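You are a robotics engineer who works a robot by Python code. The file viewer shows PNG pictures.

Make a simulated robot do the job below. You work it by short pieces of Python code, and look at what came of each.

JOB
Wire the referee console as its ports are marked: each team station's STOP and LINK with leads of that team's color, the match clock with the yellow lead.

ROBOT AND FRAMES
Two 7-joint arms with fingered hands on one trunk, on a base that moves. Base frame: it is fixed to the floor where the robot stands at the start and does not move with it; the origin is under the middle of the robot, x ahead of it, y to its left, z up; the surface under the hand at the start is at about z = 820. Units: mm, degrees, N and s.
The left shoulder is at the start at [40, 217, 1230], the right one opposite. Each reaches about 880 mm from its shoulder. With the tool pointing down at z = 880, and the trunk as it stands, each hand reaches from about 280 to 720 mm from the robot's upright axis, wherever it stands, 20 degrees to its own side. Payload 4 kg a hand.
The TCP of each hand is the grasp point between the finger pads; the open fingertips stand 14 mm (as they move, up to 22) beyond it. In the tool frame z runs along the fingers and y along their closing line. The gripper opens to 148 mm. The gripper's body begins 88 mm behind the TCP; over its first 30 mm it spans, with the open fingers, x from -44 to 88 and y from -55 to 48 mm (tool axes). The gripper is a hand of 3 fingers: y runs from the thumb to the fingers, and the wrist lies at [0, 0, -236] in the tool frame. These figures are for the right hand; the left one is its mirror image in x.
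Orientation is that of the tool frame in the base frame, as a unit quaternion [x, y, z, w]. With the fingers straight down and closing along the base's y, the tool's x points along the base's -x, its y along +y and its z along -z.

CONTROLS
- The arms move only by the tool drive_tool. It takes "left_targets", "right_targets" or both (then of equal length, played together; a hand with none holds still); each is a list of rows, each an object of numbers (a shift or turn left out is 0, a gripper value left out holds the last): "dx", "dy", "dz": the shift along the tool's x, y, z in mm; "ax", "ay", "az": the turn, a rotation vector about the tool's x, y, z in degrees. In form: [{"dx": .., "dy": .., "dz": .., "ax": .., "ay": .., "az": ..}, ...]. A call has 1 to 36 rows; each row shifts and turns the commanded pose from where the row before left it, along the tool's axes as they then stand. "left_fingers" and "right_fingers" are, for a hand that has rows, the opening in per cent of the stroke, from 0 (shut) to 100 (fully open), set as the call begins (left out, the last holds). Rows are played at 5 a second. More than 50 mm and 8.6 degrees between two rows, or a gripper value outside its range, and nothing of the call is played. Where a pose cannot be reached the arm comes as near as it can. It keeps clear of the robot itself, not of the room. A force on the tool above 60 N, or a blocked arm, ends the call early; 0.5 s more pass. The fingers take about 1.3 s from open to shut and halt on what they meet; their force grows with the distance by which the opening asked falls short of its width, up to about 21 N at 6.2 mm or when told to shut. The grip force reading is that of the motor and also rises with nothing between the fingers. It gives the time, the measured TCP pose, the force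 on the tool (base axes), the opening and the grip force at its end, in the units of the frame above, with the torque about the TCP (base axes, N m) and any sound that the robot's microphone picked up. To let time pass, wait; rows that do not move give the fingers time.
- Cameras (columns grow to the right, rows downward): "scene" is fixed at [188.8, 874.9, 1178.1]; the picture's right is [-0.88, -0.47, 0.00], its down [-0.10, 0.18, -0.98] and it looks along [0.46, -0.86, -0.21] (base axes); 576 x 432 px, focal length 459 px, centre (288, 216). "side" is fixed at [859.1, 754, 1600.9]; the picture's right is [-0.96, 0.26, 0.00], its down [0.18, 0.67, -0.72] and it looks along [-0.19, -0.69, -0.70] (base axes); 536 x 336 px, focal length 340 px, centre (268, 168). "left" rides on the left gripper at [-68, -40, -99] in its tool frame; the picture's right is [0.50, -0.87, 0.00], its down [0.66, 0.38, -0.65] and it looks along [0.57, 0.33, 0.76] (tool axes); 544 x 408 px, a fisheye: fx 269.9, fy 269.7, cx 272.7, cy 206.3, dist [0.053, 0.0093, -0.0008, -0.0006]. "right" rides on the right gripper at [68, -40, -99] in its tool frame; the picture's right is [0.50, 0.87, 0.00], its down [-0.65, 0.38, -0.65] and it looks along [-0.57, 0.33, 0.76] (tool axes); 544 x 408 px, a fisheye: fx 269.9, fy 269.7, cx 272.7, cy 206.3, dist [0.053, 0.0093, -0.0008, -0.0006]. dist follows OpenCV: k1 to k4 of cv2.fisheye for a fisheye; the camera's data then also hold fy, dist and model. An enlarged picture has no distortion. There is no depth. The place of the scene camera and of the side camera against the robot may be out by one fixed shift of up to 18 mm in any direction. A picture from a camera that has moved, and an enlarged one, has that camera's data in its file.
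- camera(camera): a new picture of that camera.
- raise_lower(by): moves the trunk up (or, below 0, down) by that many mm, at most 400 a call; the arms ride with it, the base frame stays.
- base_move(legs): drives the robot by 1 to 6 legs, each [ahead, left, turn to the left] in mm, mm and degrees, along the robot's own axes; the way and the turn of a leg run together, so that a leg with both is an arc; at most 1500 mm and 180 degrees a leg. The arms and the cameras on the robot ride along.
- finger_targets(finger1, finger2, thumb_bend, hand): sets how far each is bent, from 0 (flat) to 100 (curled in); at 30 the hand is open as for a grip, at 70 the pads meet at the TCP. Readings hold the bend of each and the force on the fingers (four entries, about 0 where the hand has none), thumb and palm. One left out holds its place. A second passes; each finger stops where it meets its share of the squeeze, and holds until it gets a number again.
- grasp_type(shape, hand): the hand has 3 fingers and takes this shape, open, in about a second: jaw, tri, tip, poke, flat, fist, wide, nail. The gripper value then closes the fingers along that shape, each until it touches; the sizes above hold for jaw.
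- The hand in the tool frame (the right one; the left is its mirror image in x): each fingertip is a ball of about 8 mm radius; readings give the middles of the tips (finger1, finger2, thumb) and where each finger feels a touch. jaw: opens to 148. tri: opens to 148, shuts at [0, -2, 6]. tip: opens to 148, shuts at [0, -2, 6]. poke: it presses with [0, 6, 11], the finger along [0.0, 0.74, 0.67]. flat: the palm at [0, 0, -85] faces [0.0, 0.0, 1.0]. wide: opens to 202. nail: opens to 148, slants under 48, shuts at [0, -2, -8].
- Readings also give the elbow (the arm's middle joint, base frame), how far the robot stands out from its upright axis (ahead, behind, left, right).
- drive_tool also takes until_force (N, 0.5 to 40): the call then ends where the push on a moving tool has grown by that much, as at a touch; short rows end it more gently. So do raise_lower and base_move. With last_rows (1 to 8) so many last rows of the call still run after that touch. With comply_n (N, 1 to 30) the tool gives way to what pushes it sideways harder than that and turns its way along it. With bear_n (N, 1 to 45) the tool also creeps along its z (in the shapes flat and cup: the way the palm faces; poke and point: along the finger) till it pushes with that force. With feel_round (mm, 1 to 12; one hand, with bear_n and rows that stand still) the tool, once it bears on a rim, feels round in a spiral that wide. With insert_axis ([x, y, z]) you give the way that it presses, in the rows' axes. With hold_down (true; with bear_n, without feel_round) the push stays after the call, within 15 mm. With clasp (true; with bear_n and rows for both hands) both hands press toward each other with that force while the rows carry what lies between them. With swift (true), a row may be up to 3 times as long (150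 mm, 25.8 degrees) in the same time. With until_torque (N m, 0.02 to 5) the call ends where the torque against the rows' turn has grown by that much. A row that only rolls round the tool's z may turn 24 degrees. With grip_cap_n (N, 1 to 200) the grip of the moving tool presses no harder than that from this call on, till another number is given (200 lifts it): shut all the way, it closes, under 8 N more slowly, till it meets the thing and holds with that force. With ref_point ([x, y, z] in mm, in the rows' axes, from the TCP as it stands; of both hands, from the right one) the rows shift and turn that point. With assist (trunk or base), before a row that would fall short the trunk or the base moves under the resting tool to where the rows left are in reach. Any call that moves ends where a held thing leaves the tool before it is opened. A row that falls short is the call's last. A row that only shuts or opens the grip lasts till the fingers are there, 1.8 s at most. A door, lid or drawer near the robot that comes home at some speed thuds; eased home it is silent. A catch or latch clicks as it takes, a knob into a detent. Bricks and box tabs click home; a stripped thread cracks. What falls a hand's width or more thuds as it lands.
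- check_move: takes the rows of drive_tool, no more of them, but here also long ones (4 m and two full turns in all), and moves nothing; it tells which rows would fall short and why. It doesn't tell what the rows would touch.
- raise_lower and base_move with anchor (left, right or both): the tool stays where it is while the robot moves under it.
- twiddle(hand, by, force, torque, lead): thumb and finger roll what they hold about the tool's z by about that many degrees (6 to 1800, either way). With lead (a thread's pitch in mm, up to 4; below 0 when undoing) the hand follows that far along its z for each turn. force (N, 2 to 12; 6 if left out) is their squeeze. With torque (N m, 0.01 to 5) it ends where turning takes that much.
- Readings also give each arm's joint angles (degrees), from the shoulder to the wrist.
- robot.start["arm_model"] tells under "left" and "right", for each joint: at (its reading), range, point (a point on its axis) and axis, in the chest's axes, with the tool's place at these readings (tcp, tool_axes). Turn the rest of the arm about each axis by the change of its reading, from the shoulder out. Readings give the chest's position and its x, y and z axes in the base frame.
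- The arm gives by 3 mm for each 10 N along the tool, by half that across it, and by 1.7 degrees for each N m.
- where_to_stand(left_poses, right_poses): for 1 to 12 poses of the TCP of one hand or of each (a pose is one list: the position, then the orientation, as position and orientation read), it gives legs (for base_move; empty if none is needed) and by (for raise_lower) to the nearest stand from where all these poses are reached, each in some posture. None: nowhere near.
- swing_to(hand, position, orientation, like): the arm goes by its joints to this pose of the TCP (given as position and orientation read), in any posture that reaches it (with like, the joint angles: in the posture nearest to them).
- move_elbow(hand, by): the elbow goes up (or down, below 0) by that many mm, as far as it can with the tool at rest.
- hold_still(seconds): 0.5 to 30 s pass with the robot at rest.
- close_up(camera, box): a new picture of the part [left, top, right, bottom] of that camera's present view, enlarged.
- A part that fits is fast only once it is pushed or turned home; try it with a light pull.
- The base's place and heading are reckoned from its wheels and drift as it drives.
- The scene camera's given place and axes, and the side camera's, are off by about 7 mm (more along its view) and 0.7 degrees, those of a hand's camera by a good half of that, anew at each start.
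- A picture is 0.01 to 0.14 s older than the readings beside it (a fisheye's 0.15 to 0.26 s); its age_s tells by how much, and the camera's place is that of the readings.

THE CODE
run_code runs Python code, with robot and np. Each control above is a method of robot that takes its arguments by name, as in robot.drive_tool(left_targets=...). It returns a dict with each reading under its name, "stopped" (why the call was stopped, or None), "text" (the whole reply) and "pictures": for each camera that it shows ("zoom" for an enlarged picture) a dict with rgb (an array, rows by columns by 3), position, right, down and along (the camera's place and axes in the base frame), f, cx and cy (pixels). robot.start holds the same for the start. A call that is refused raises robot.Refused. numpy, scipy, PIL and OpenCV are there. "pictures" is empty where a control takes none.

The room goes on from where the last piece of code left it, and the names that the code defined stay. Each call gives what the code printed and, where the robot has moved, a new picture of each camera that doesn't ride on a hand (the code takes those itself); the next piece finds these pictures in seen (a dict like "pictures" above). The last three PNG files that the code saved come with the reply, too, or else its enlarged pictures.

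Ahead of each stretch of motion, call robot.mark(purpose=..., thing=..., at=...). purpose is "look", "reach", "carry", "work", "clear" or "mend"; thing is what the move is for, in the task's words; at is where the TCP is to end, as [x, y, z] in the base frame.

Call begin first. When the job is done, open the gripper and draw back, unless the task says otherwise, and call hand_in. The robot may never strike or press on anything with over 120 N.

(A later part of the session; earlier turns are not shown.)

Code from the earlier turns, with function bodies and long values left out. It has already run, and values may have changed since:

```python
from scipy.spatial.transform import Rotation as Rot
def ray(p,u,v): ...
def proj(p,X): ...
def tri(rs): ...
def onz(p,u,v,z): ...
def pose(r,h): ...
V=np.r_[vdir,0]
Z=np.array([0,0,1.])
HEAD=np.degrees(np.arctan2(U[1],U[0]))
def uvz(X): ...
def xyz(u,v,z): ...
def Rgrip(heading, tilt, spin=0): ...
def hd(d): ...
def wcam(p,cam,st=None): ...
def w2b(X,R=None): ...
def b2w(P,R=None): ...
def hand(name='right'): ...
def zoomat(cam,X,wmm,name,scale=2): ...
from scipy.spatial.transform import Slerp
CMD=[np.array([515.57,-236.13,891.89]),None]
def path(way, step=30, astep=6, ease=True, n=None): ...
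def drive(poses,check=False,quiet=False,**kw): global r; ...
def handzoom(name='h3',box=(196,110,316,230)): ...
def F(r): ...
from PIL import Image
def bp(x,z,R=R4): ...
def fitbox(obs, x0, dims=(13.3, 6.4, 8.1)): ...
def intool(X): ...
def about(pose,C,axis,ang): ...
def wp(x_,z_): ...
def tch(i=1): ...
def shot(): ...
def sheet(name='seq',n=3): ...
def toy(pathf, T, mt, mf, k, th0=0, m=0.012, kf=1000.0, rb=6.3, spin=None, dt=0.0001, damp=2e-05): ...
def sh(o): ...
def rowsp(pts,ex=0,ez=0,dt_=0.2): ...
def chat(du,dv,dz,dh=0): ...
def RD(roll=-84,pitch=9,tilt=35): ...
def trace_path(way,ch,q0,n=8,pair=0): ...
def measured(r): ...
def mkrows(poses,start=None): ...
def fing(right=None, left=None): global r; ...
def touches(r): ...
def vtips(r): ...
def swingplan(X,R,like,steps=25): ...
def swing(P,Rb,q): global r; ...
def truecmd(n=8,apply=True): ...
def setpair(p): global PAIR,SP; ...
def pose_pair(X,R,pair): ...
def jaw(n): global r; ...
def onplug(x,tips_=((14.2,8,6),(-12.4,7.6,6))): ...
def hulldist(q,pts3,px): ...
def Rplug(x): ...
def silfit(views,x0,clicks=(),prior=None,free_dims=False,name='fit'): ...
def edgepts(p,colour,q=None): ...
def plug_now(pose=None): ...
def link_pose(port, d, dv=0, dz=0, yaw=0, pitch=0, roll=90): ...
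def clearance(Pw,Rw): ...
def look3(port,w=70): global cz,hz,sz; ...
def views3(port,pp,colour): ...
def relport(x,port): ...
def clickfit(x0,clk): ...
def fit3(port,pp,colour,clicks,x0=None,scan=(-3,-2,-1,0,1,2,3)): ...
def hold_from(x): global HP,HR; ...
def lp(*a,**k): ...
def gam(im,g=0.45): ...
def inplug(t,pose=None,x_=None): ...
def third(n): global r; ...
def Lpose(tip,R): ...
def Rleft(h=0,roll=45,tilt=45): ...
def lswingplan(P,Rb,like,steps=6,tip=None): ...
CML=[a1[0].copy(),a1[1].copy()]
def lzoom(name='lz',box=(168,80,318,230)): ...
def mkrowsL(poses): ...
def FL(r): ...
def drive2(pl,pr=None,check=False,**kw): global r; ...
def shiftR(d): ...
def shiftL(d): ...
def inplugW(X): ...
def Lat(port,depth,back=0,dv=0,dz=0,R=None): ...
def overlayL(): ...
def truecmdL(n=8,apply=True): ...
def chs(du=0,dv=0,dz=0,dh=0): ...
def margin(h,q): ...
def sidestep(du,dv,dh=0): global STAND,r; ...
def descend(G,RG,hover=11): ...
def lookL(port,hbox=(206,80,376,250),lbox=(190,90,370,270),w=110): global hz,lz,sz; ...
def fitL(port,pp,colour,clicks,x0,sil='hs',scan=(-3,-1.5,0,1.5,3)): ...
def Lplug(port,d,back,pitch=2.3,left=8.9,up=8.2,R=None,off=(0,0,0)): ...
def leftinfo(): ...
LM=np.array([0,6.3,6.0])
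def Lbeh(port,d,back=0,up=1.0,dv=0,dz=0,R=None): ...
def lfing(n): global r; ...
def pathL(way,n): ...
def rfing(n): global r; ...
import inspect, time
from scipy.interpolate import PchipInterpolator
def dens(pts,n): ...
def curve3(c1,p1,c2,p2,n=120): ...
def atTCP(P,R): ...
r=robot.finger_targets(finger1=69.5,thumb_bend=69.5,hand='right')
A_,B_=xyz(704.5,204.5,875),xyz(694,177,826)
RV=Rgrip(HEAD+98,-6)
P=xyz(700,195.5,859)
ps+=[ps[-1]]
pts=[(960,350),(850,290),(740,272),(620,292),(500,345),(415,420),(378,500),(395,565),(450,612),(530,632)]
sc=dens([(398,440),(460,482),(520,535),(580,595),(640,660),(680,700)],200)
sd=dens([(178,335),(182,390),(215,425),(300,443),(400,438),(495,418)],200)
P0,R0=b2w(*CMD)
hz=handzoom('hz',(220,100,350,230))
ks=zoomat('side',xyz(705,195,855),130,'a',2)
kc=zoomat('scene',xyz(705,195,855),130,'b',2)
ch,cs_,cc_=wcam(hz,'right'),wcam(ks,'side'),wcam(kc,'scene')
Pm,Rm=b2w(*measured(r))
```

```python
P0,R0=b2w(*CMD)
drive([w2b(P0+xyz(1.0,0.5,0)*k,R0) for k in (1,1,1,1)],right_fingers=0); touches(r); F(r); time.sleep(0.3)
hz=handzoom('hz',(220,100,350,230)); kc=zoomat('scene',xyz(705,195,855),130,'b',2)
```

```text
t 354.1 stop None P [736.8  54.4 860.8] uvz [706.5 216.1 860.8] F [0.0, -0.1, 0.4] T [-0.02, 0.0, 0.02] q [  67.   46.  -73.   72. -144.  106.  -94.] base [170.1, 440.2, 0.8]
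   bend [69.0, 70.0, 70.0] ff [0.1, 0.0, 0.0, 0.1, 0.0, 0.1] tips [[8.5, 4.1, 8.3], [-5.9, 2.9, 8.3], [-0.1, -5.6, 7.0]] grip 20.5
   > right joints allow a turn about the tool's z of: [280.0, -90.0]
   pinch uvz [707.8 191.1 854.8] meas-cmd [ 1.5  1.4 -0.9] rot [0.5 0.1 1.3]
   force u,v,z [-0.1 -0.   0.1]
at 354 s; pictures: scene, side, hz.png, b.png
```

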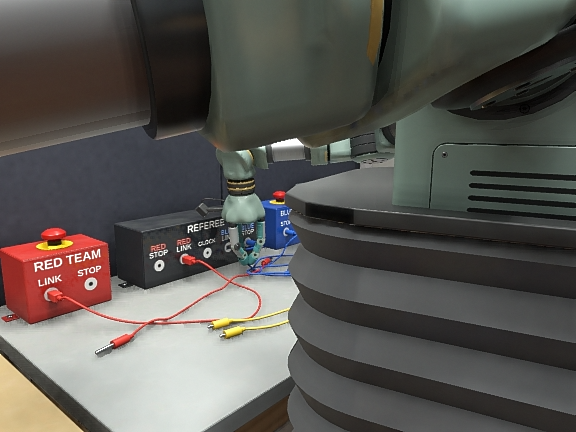

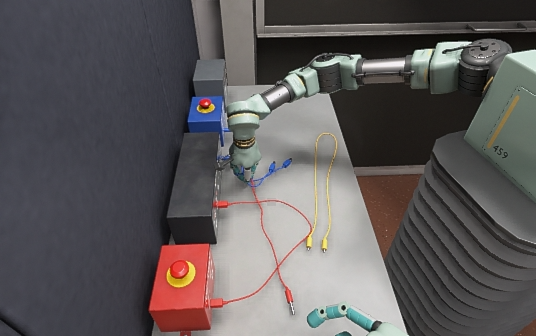

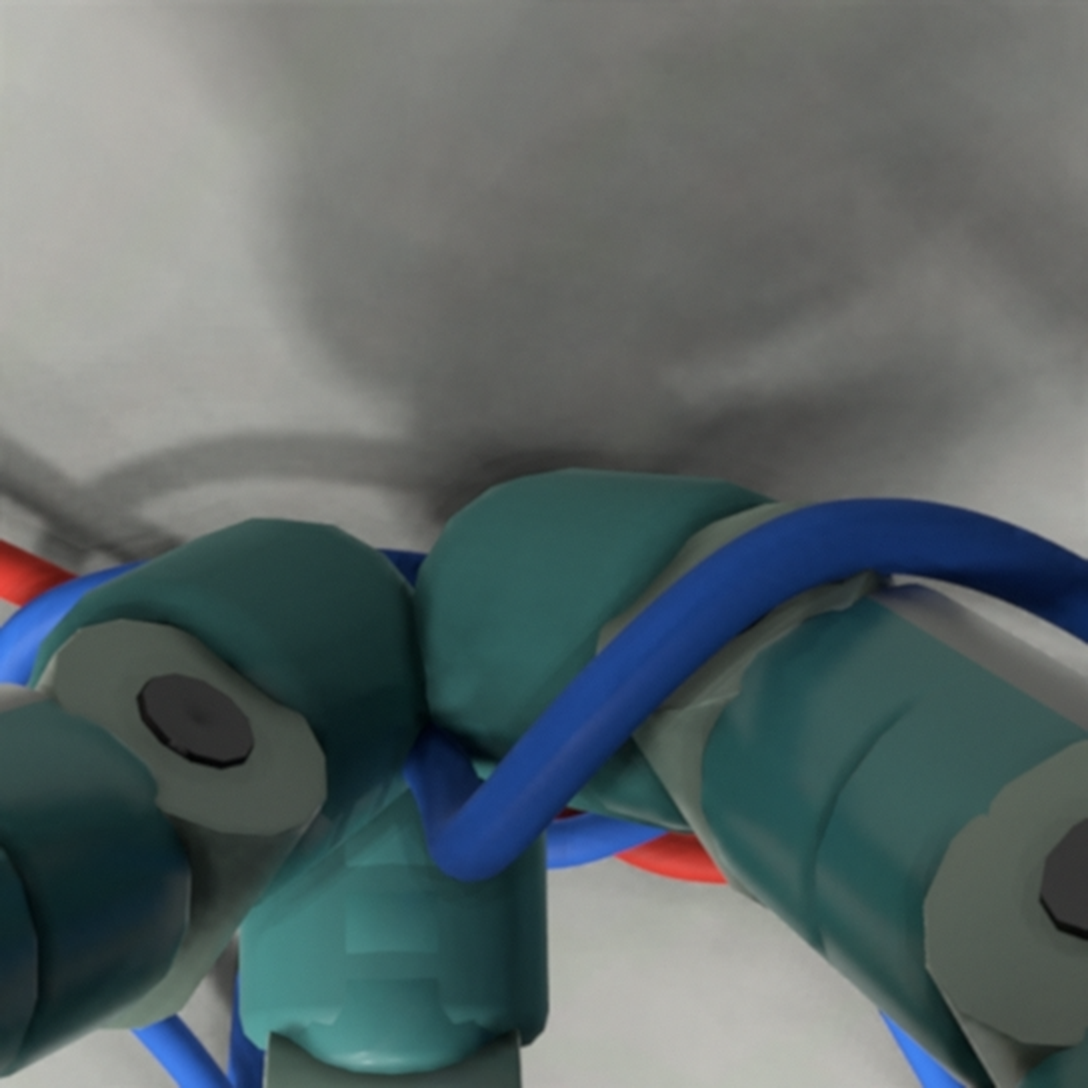

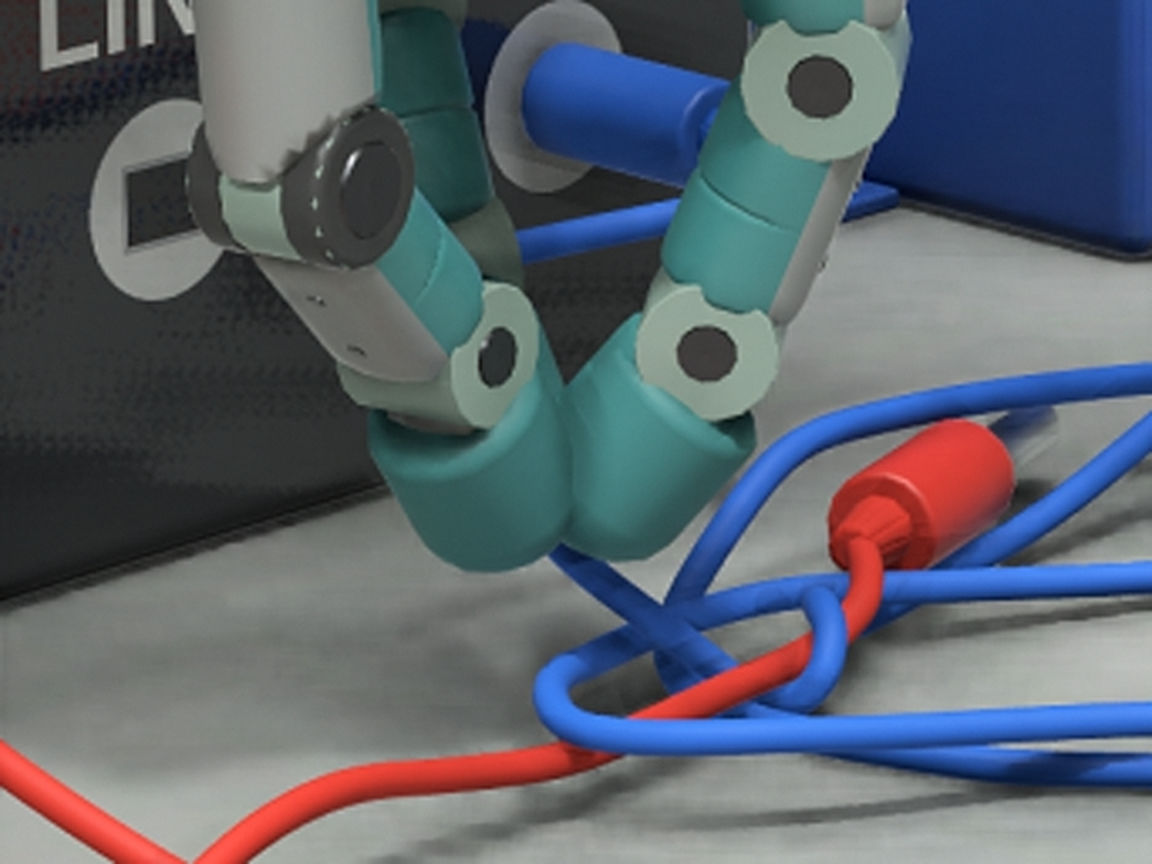

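```python
def atTip(P,R): return atTCP(P-R[:,2]*6,R)
Ra,Rb=Rgrip(HEAD+62,8),Rgrip(HEAD+25,20)
ps=path([atTip(xyz(700,207,862),Ra),atTip(xyz(694,219,868),Rb)],step=8,astep=7.5,ease=False); print(len(ps))
drive(ps); touches(r); F(r)
ps=path([atTip(xyz(688,275,874),Rb)],step=5,ease=False); print(len(ps))
drive(ps,until_force=4.0); touches(r); F(r); time.sleep(0.3)
hand('c'); ks=zoomat('side',xyz(700,175,860),240,'a',2); kc=zoomat('scene',xyz(700,185,855),220,'b',2)
```

```text
11
t 357.0 stop None P [728.7  74.6 873.6] uvz [694.1 234.  873.6] F [0.3, -0.6, 0.3] T [-0.05, -0.02, 0.0] q [  40.   53.  -39.   95. -150.   95.  -14.] base [170.1, 440.2, 0.8]
   bend [69.0, 70.0, 70.0] ff [0.0, 0.0, 0.0, 0.0, 0.0, 0.1] tips [[9.3, 1.0, 6.8], [-5.9, 2.9, 8.3], [-0.1, -5.6, 7.0]] grip 20.7
   > right joints allow a turn about the tool's z of: [200.0, -180.0]
   pinch uvz [687.1 216.4 864.3] meas-cmd [ 0.6  0.8 -0.7] rot [ 0.5 -0.2  1.2]
   force u,v,z [ 0.4 -0.5  0.3]
12
t 358.9 stop stopped in row 6 (right hand): the force on the tool changed by as much as was asked; the commanded pose now lies on the row's line, as far along as the tool got P [729.3  92.5 877.5] uvz [690.7 251.6 877.5] F [0.4, -2.9, -0.7] T [-0.02, 0.01, -0.03] q [  43.   52.  -42.   97. -151.   95.  -11.] base [170.1, 440.2, 0.9]
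   bend [69.0, 70.0, 70.0] ff [0.0, 0.0, 0.1, 0.0, 0.0, 0.0] tips [[9.3, 1.0, 6.8], [-5.9, 1.6, 8.6], [-0.1, -5.6, 7.0]] grip 20.5
   > right joints allow a turn about the tool's z of: [190.0, -180.0]
   > stopped in row 6 (right hand): the force on the tool changed by as much as was asked; the commanded pose now lies on the row's line, as far along as the tool got
   pinch uvz [685.1 232.8 867. ] meas-cmd [ -4.3 -38.7  -4. ] rot [ 0.4 -0.2  1.3]
   force u,v,z [ 1.  -2.7 -0.7]
at 359 s; pictures: scene, side, c.png, a.png, b.png
```

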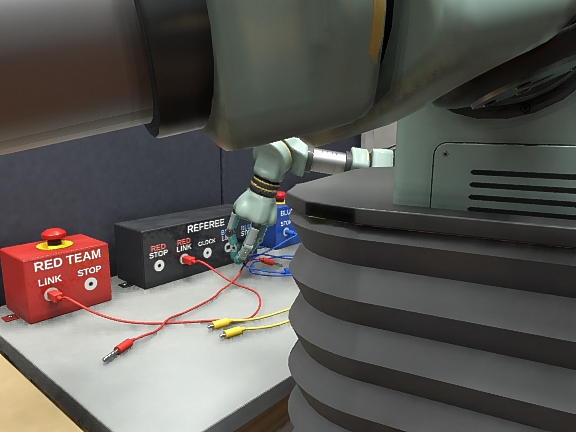

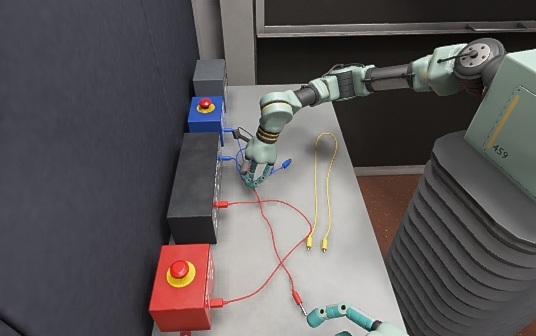

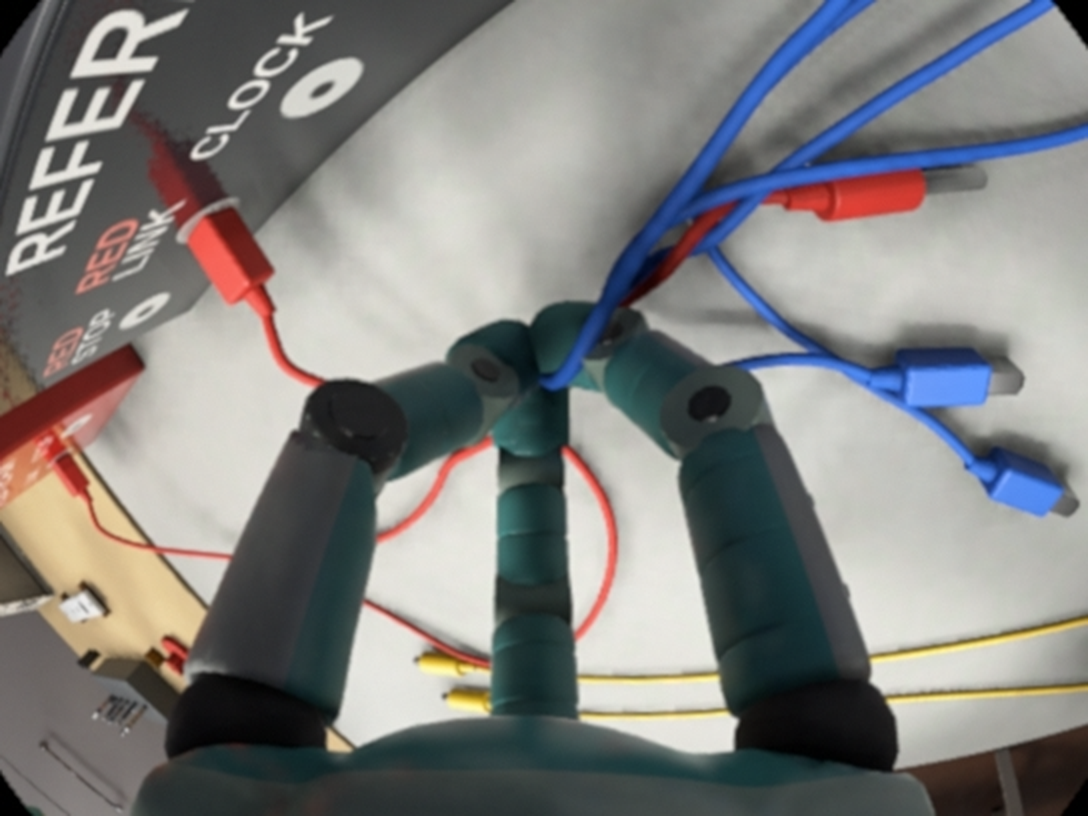

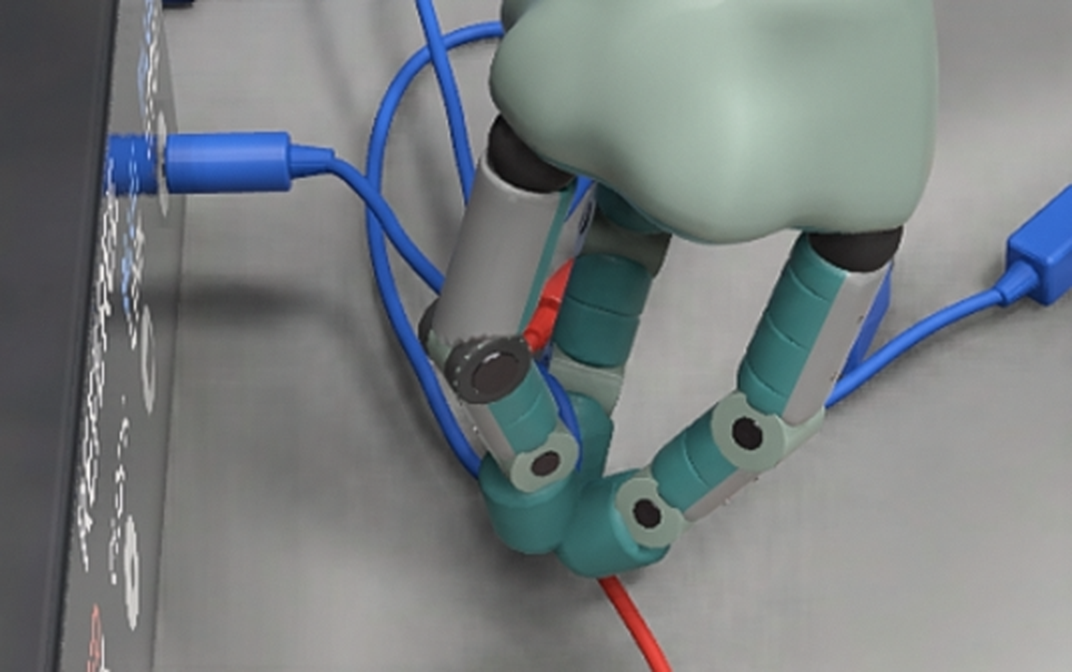

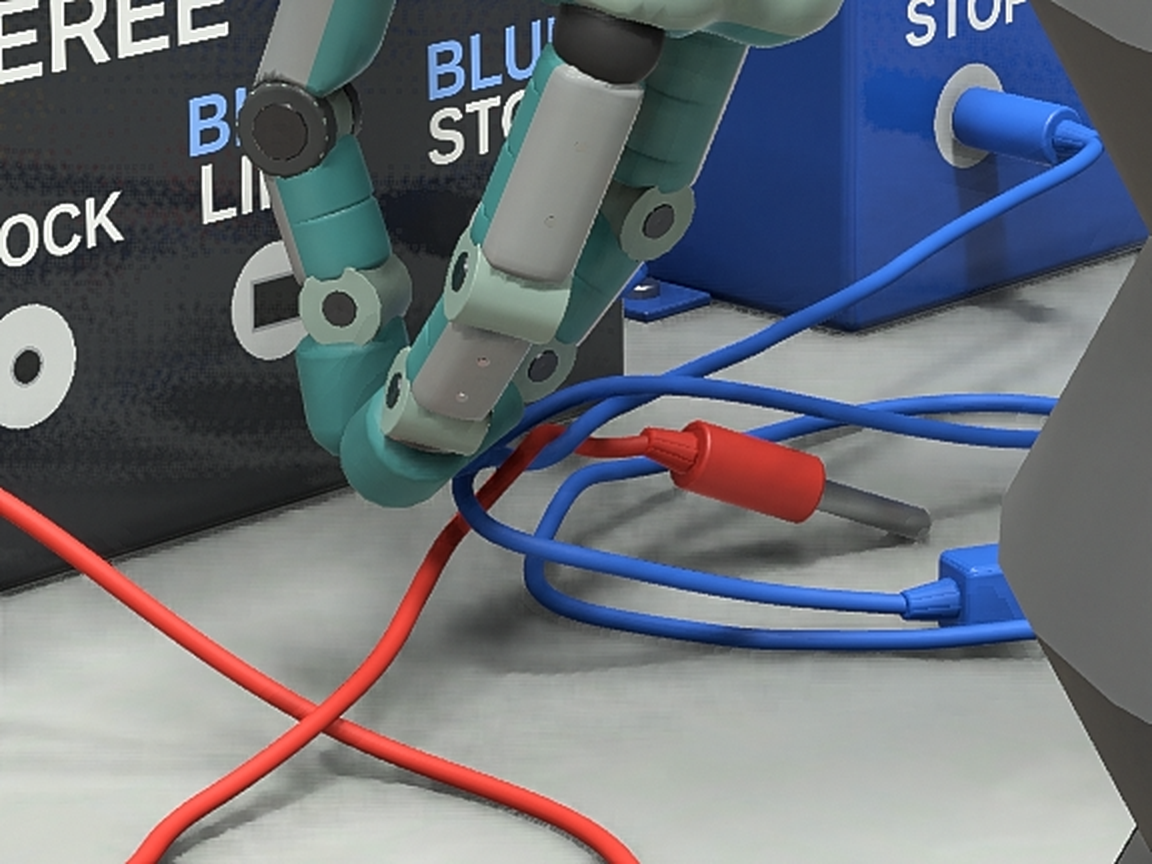

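```python
hz=handzoom('hz',(290,20,520,220)); kc=zoomat('scene',xyz(690,195,850),130,'b',2)
p=robot.camera(camera='left')['pictures']['left']; Image.fromarray(p['rgb']).resize((1088,816),Image.LANCZOS).save('c.png')
```

```text
at 359 s; pictures: hz.png, b.png, c.png
```

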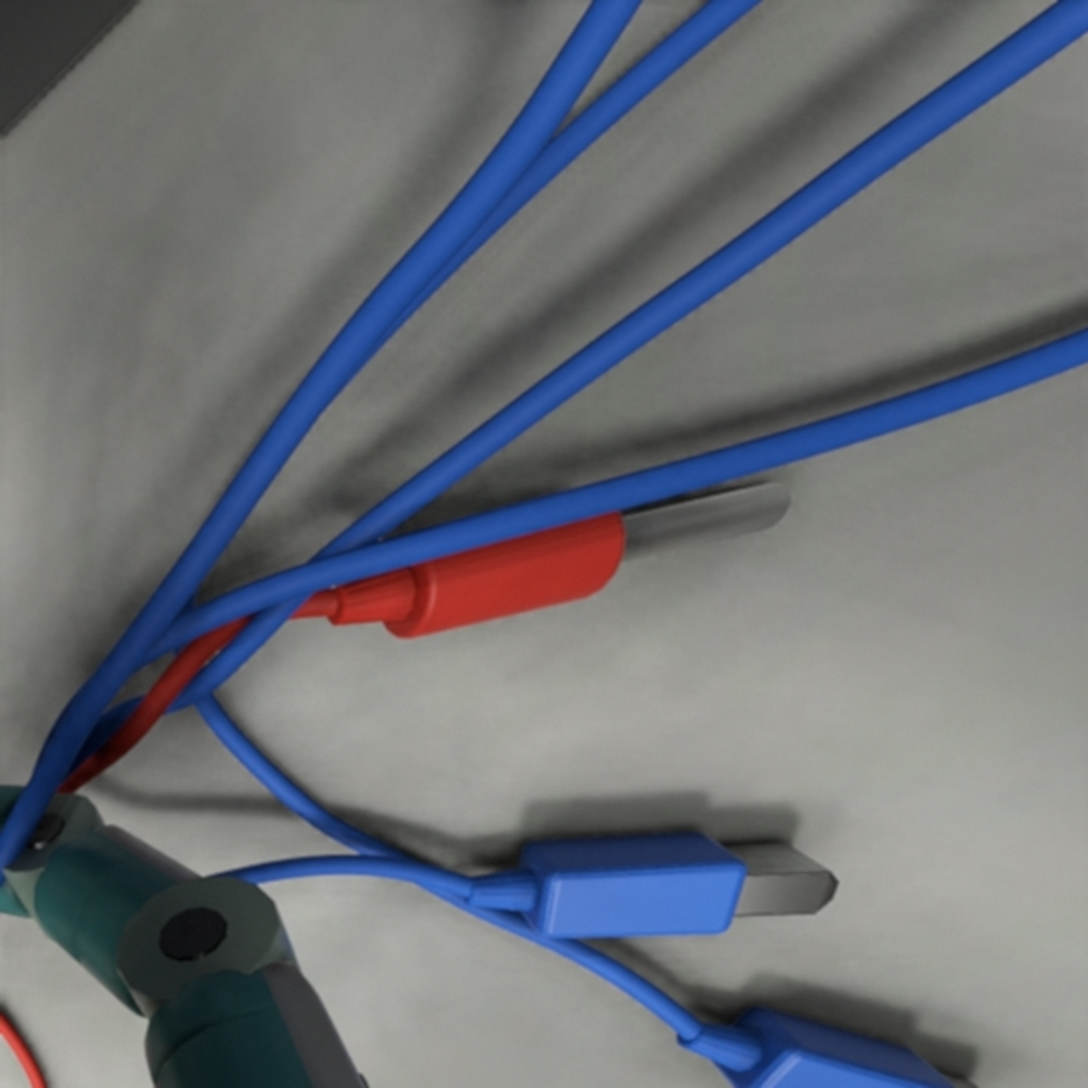

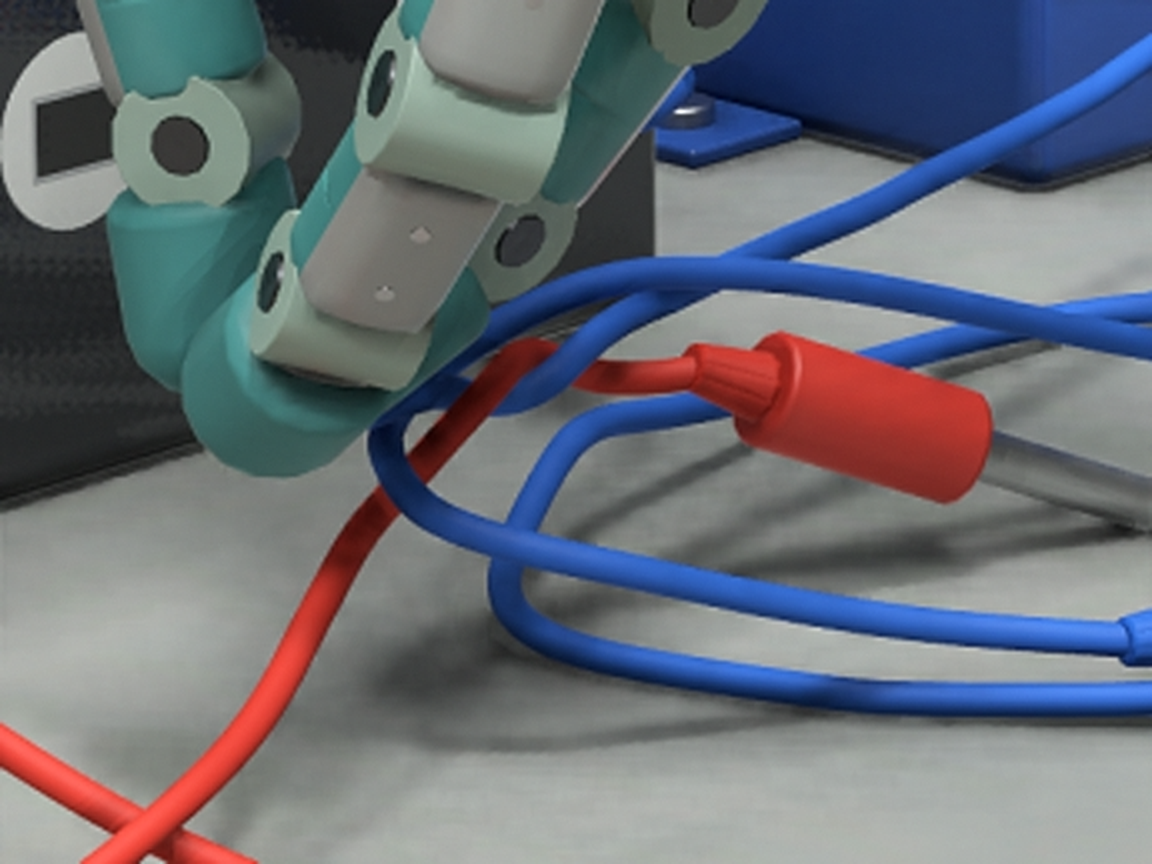

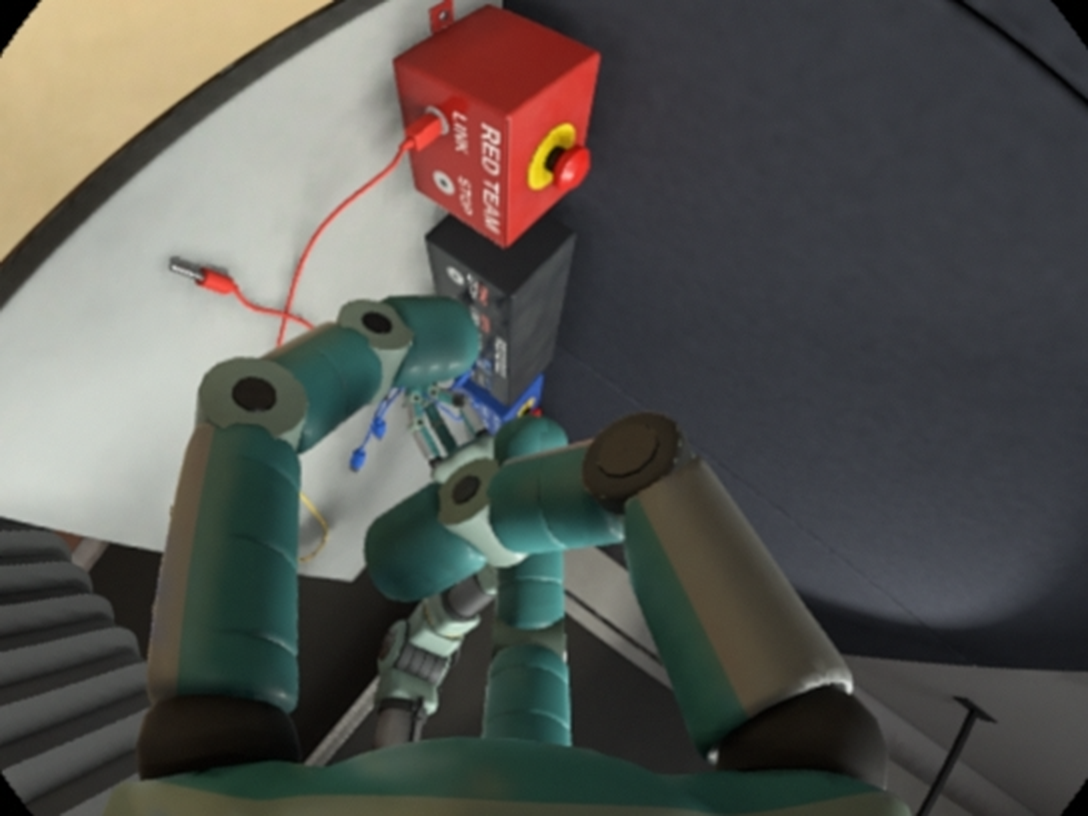

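```python
sz=zoomat('side',xyz(585,590,826),150,'sz',2); cz=zoomat('scene',xyz(585,590,826),150,'cz',2)
```

```text
at 359 s; pictures: sz.png, cz.png
```

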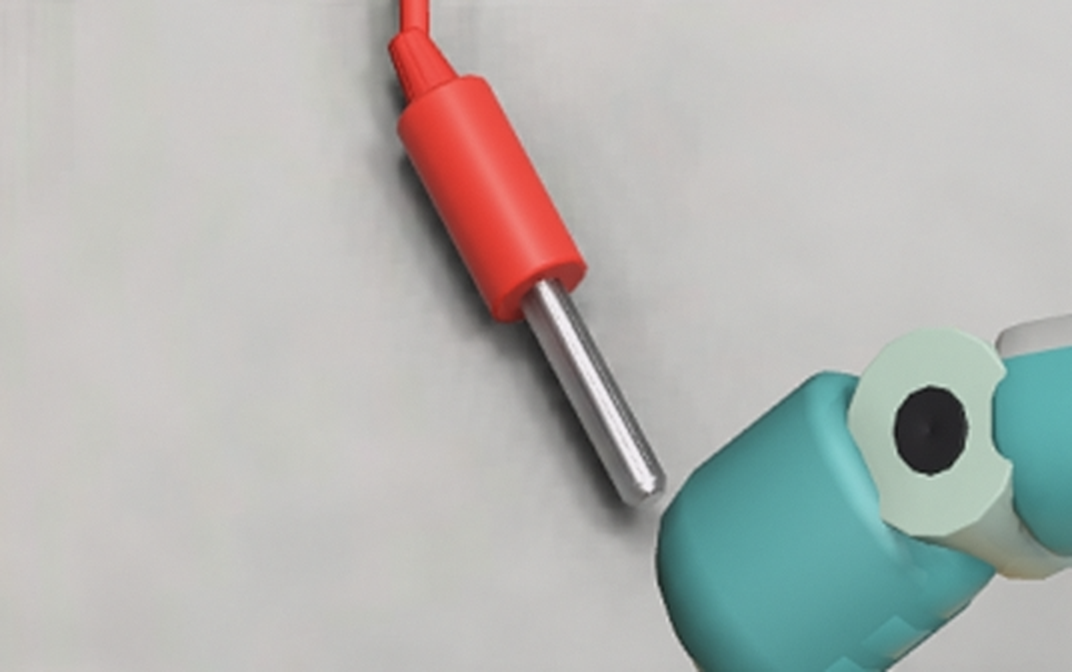

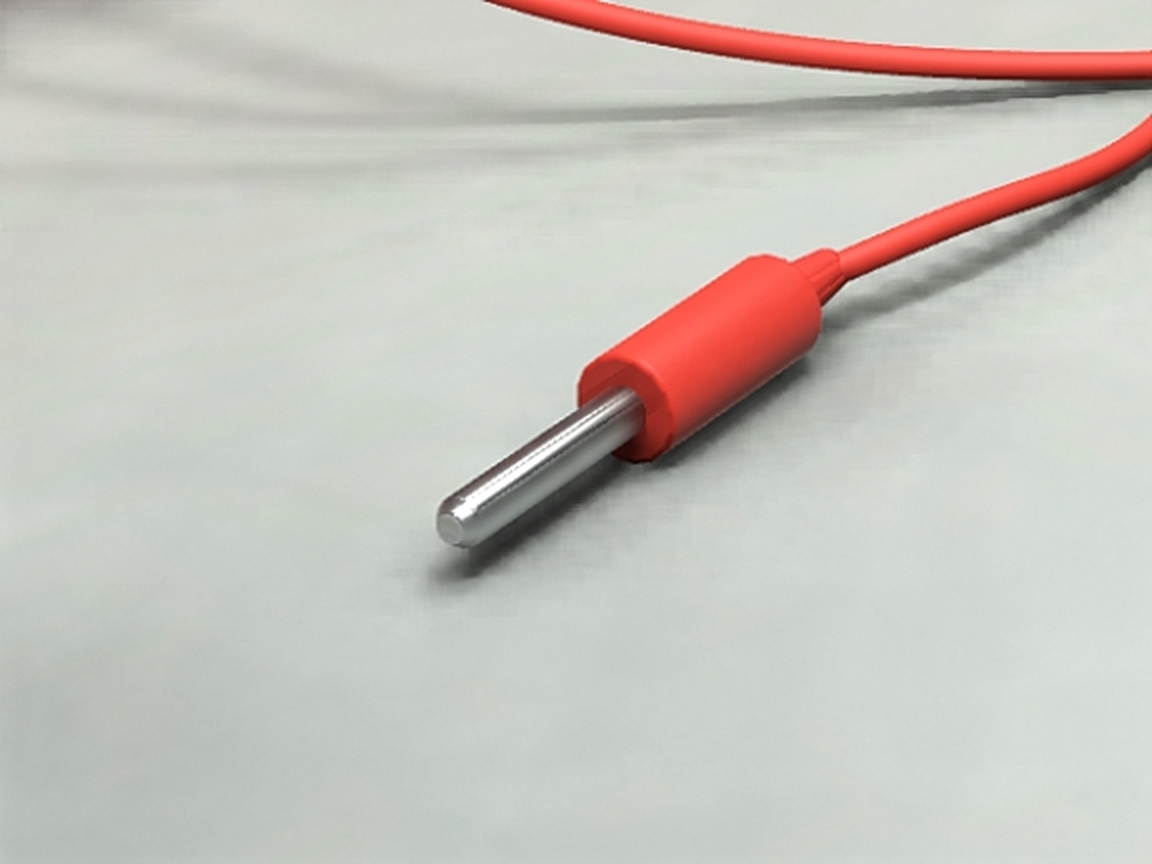

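```python
cs_,cc_=wcam(sz,'side'),wcam(cz,'scene')
T,e=tri([ray(cs_,646,490),ray(cc_,452,527)]); print('tip',uvz(T),e)
E,e=tri([ray(cs_,405,40),ray(cc_,840,264)]); print('rear',uvz(E),e)
a=(T-E); print(np.linalg.norm(a)); a[2]=0; a/=np.linalg.norm(a); hp=hd(a)-HEAD; print('heading',hp)
GB=T-a*44; print('body centre',uvz(GB),'LM',LM)
truecmdL()
P0,R0=b2w(*CML); print(uvz(P0), 'z',uvz(R0[:,2])*10,'y',uvz(R0[:,1])*10)
def pathLT(way,step=35,astep=7):
    P0,R0=b2w(*CML); Xs=np.array([P0]+[w[0] for w in way]); Rs=Rot.from_matrix([R0]+[w[1] for w in way])
    seg=[max(np.linalg.norm(Xs[i+1]-Xs[i])/step,np.degrees((Rs[i].inv()*Rs[i+1]).magnitude())/astep,1e-3) for i in range(len(way))]
    T=np.r_[0,np.cumsum(seg)]; n=max(int(np.ceil(T[-1]*1.25)),1); t=np.arange(1,n+1)/n
    if n>2: t=0.5*t+0.5*(3*t**2-2*t**3)
    t=np.clip(t*T[-1],0,T[-1]); Xi=PchipInterpolator(T,Xs)(t) if len(way)>1 else Xs[0]+(Xs[1]-Xs[0])*(t/T[-1])[:,None]
    return [w2b(x,R) for x,R in zip(Xi,Slerp(T,Rs)(t).as_matrix())]
for hh in (hp-90,hp+90):
    RLv=Rgrip(HEAD+hh,0); print(hh,'turn',np.degrees(Rot.from_matrix(R0.T@RLv).magnitude()))
    pl=pathLT([(GB+Z*45,RLv),(GB+Z*6,RLv),(xyz(575,720,860),RLv)]); print(len(pl))
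    if len(pl)<=36: drive2(pl,check=True)
```

```text
tip [573.5 611.1 827.2] [0.17639700715596476, 0.17639700715603926]
rear [597.8 548.8 827. ] [0.8452943141993704, 0.8452943141991698]
66.88199694952502
heading 111.29415233296815
body centre [589.5 570.1 827.2] LM [0.  6.3 6. ]
   true left cmd - CML [0.8 1.7 0. ] sd 0.28
[ 601.1  753.5 1091.2] z [ 7.1 -5.  -5. ] y [-7.1 -5.  -5. ]
21.294152332968153 turn 60.02064340793539
18
check: every row is in reach
left fingertips at the last pose, as now bent (base frame): [[711.0, 608.0, 855.0], [717.0, 570.0, 854.0], [695.0, 586.0, 898.0]]
201.29415233296817 turn 178.56858290059245
39
at 359 s; pictures: scene, side
```

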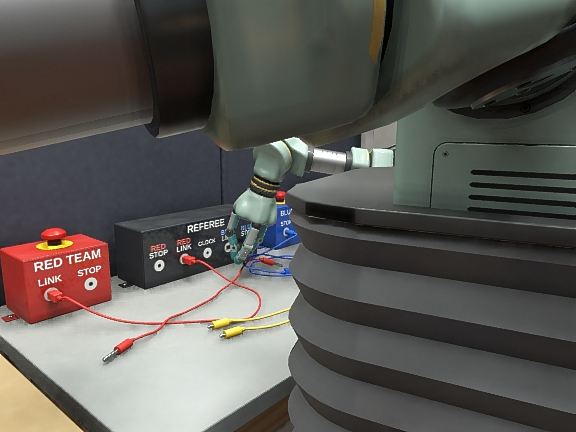

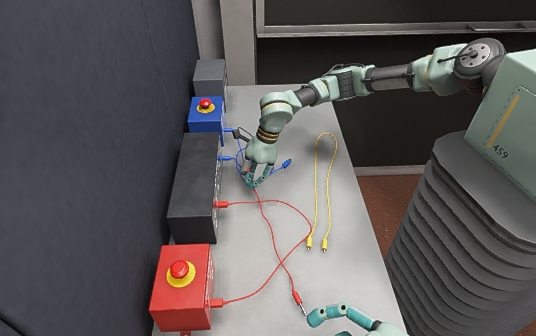

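```python
RLv=Rgrip(HEAD+hp-90,0)
robot.mark(purpose='reach',thing='red STOP plug (left hand)',at=list(map(float,w2b(GB+Z*2))))
r=robot.grasp_type(shape='nail',hand='left'); print(r['left_fingertips'],r['left_width'])
pl=pathLT([(GB+Z*110+V*30,RLv),(GB+Z*30,RLv)]); pl+=[pl[-1]]; print(len(pl))
drive2(pl,left_fingers=19); print(r['left_width']); time.sleep(0.3)
lz=lzoom('lz',(178,100,368,290)); sz=zoomat('side',GB+Z*10,150,'sz',2); cz=zoomat('scene',GB+Z*15,150,'cz',2)
```

```text
[[-69.1, 40.0, 6.1], [70.0, 40.9, 5.6], [0.5, -78.7, 7.3]] 141.8
15
t 363.8 stop None P [702.4 439.1 855.5] uvz [587.8 583.7 855.5] F [0.1, 0.1, 0.5] T [-0.02, 0.0, 0.03] q [  78.    7.  -96.   73. -129.   96.   46.] base [170.1, 440.2, 0.8]
   bend [68.0, 67.0, 56.0] ff [0.0, 0.0, 0.0, 0.0, 0.0, 0.0] tips [[-18.7, 10.9, -7.8], [20.7, 11.6, -8.6], [0.1, -21.8, -8.1]] grip 0.1
   > left joints allow a turn about the tool's z of: [220.0, -140.0]
   left meas-cmd [-3.3 -1.6 -1.7] | right [-0.6 -0.9 -0.2] ff [0.0, 0.0, 0.0, 0.0, 0.1, 0.0]
   left force u,v,z [0.1 0.1 0.5] ff [0.0, 0.0, 0.0, 0.0, 0.0, 0.0] touch None
   force u,v,z [ 0.9 -2.2  0.5]
29.1
at 364 s; pictures: scene, side, lz.png, sz.png, cz.png
```

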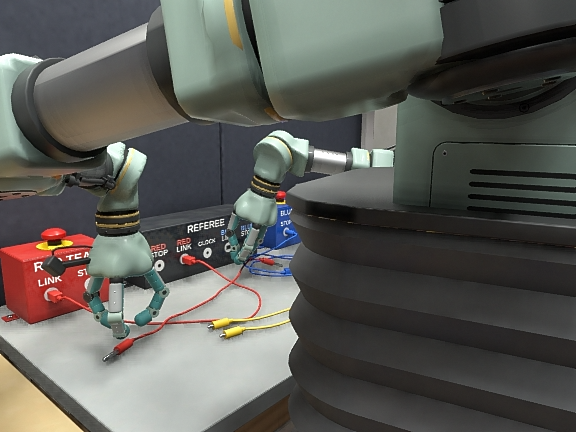

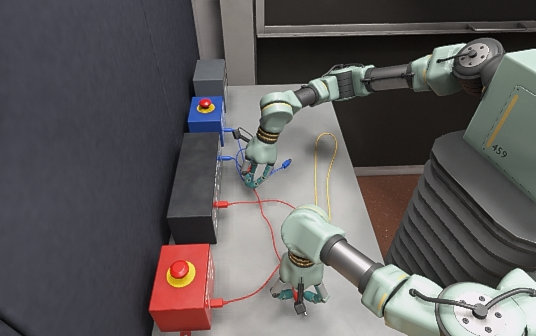

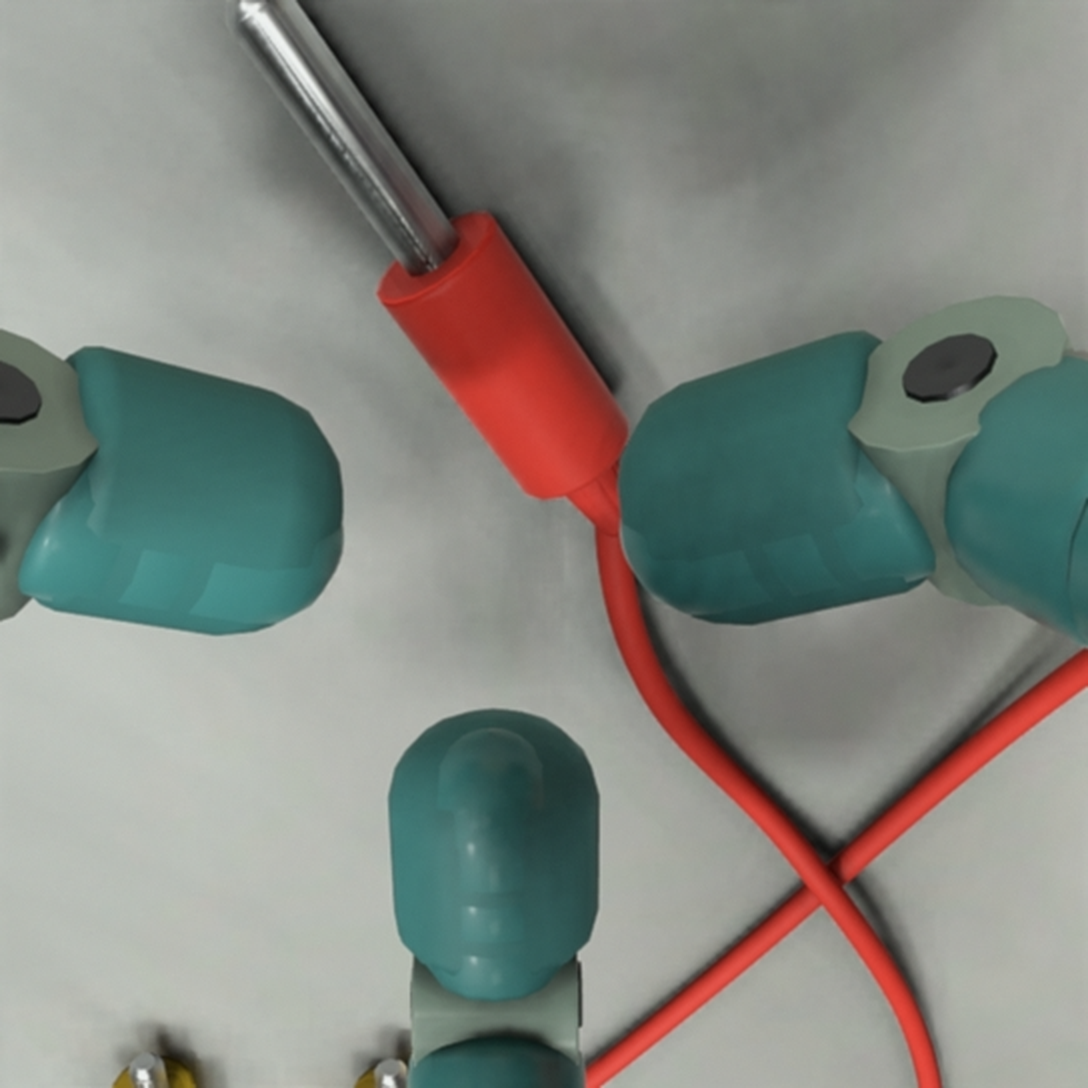

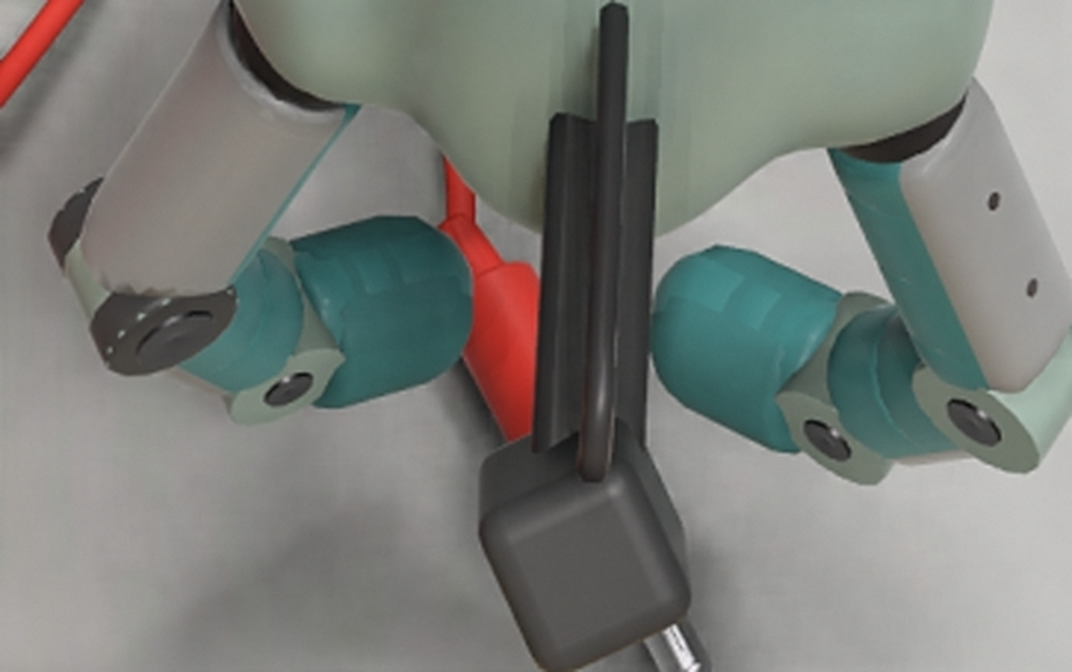

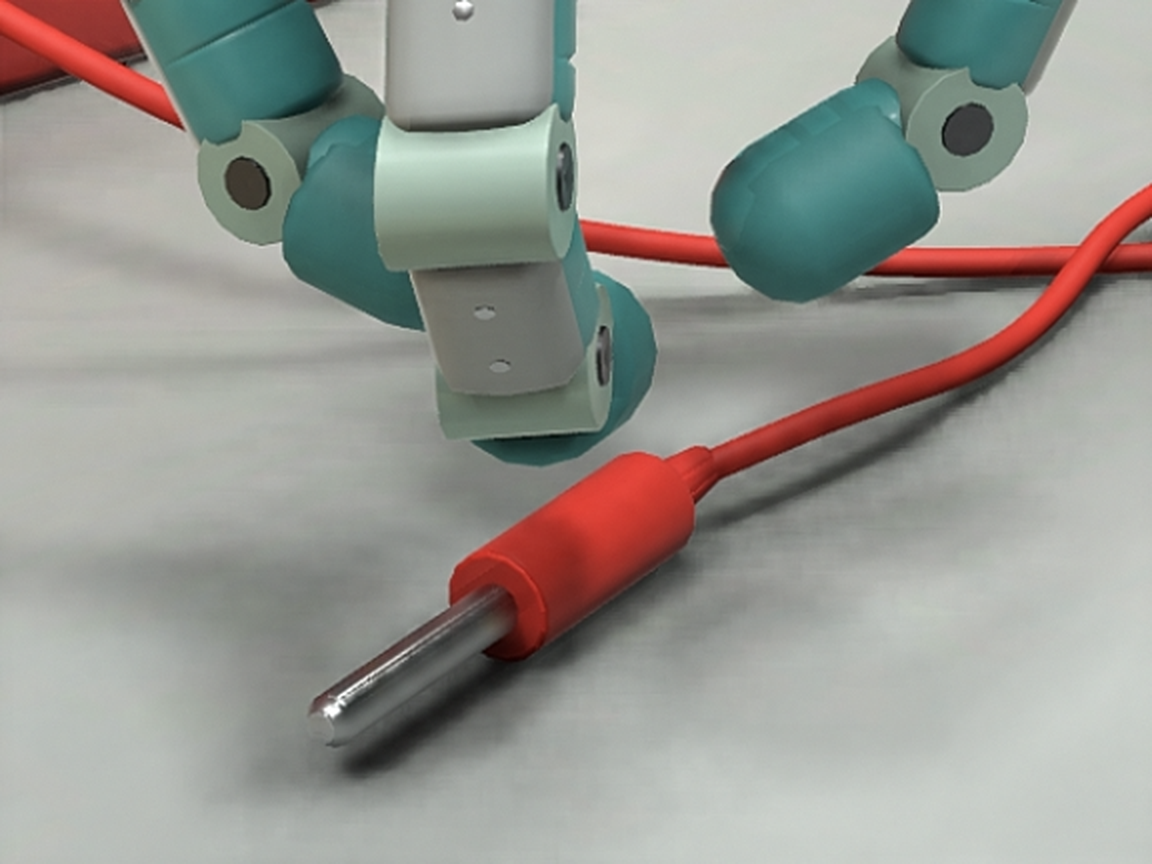

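```python
cl=wcam(lz,'left'); Pm,Rm=b2w(*pose(r,'left'))
for nm,px in (('tip',(252,12)),('front',(430,255)),('relief',(612,525))):
    X=onz(cl,*px,827); print(nm,uvz(X),Rm.T@(X-Pm))
print('fixed cams',Rm.T@(T-Pm),Rm.T@(T-a*30-Pm),Rm.T@(E-Pm))
truecmdL()
```

```text
tip [573.  611.3 827. ] [-44.6  -2.8  28.6]
front [583.3 586.3 827. ] [-17.6  -3.6  28.6]
relief [596.3 550.7 827. ] [20.3 -3.2 28.4]
fixed cams [-44.3  -3.2  28.5] [-14.3  -3.5  28.4] [22.6 -3.9 28.5]
   true left cmd - CML [-2.3  0.4 -1. ] sd 0.28
at 364 s; pictures: scene, side
```

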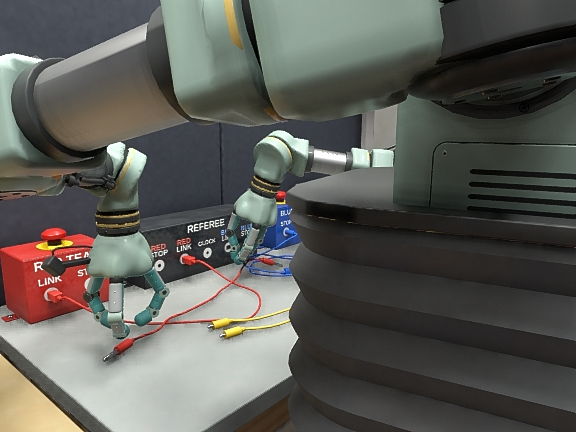

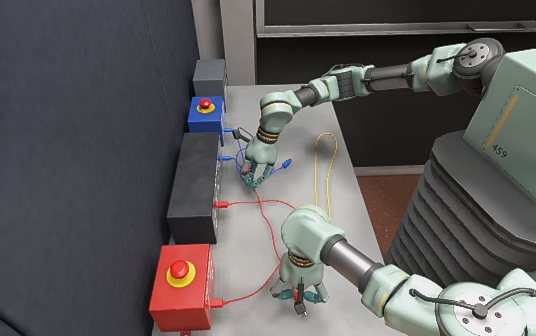

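```python
P0,R0=b2w(*CML); d0=R0@np.array([0.5,1.0,0])
pl=[w2b(P0+d0-Z*k,R0) for k in (8,16,22,26)]
drive2(pl,left_fingers=23)
P0,R0=b2w(*CML)
drive2([w2b(P0-Z*k,R0) for k in (2,4,5.5,7,8.5,10)],until_force=2.5); print(r['left_fingertips'],r['left_width'])
time.sleep(0.3); lz=lzoom('lz',(178,100,368,290)); cz=zoomat('scene',GB+Z*15,150,'cz',2)
```

```text
t 365.0 stop None P [702.3 440.1 830.1] uvz [587.5 584.6 830.1] F [-0.5, -0.9, -0.2] T [0.01, 0.0, -0.01] q [  75.    6.  -96.   71. -130.   93.   45.] base [170.1, 440.2, 0.8]
   bend [66.0, 66.0, 54.0] ff [0.0, 0.0, 0.1, 0.0, 0.0, 0.0] tips [[-22.4, 11.7, -7.4], [21.4, 11.8, -7.1], [-0.7, -24.7, -8.3]] grip 0.2
   > left joints allow a turn about the tool's z of: [220.0, -140.0]
   left meas-cmd [-0.5 -0.3 -0.1] | right [-0.7 -0.9 -0.2] ff [0.0, 0.0, 0.0, 0.1, 0.0, 0.0]
   left force u,v,z [-0.3 -1.  -0.2] ff [0.0, 0.0, 0.1, 0.0, 0.0, 0.0] touch None
   force u,v,z [ 1.  -1.5  0.5]
t 366.5 stop None P [703.2 439.2 821.6] uvz [588.5 584.  821.6] F [0.8, 0.1, 0.0] T [-0.02, -0.04, 0.02] q [  74.    6.  -96.   70. -130.   92.   45.] base [170.1, 440.2, 0.8]
   bend [66.0, 66.0, 54.0] ff [0.0, 0.0, 0.0, 0.1, 0.0, 0.0] tips [[-22.4, 11.7, -7.4], [21.4, 11.8, -7.1], [-0.7, -24.7, -8.3]] grip 0.1
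   > left joints allow a turn about the tool's z of: [220.0, -140.0]
   left meas-cmd [ 0.5 -1.   1.4] | right [-0.7 -0.7 -0.2] ff [0.0, 0.0, 0.0, 0.0, 0.0, 0.0]
   left force u,v,z [0.8 0.3 0. ] ff [0.0, 0.0, 0.0, 0.1, 0.0, 0.0] touch None
   force u,v,z [-0.4 -1.3 -0.5]
[[-22.4, 11.7, -7.4], [21.4, 11.8, -7.1], [-0.7, -24.7, -8.3]] 32.7
at 366 s; pictures: scene, side, lz.png, cz.png
```

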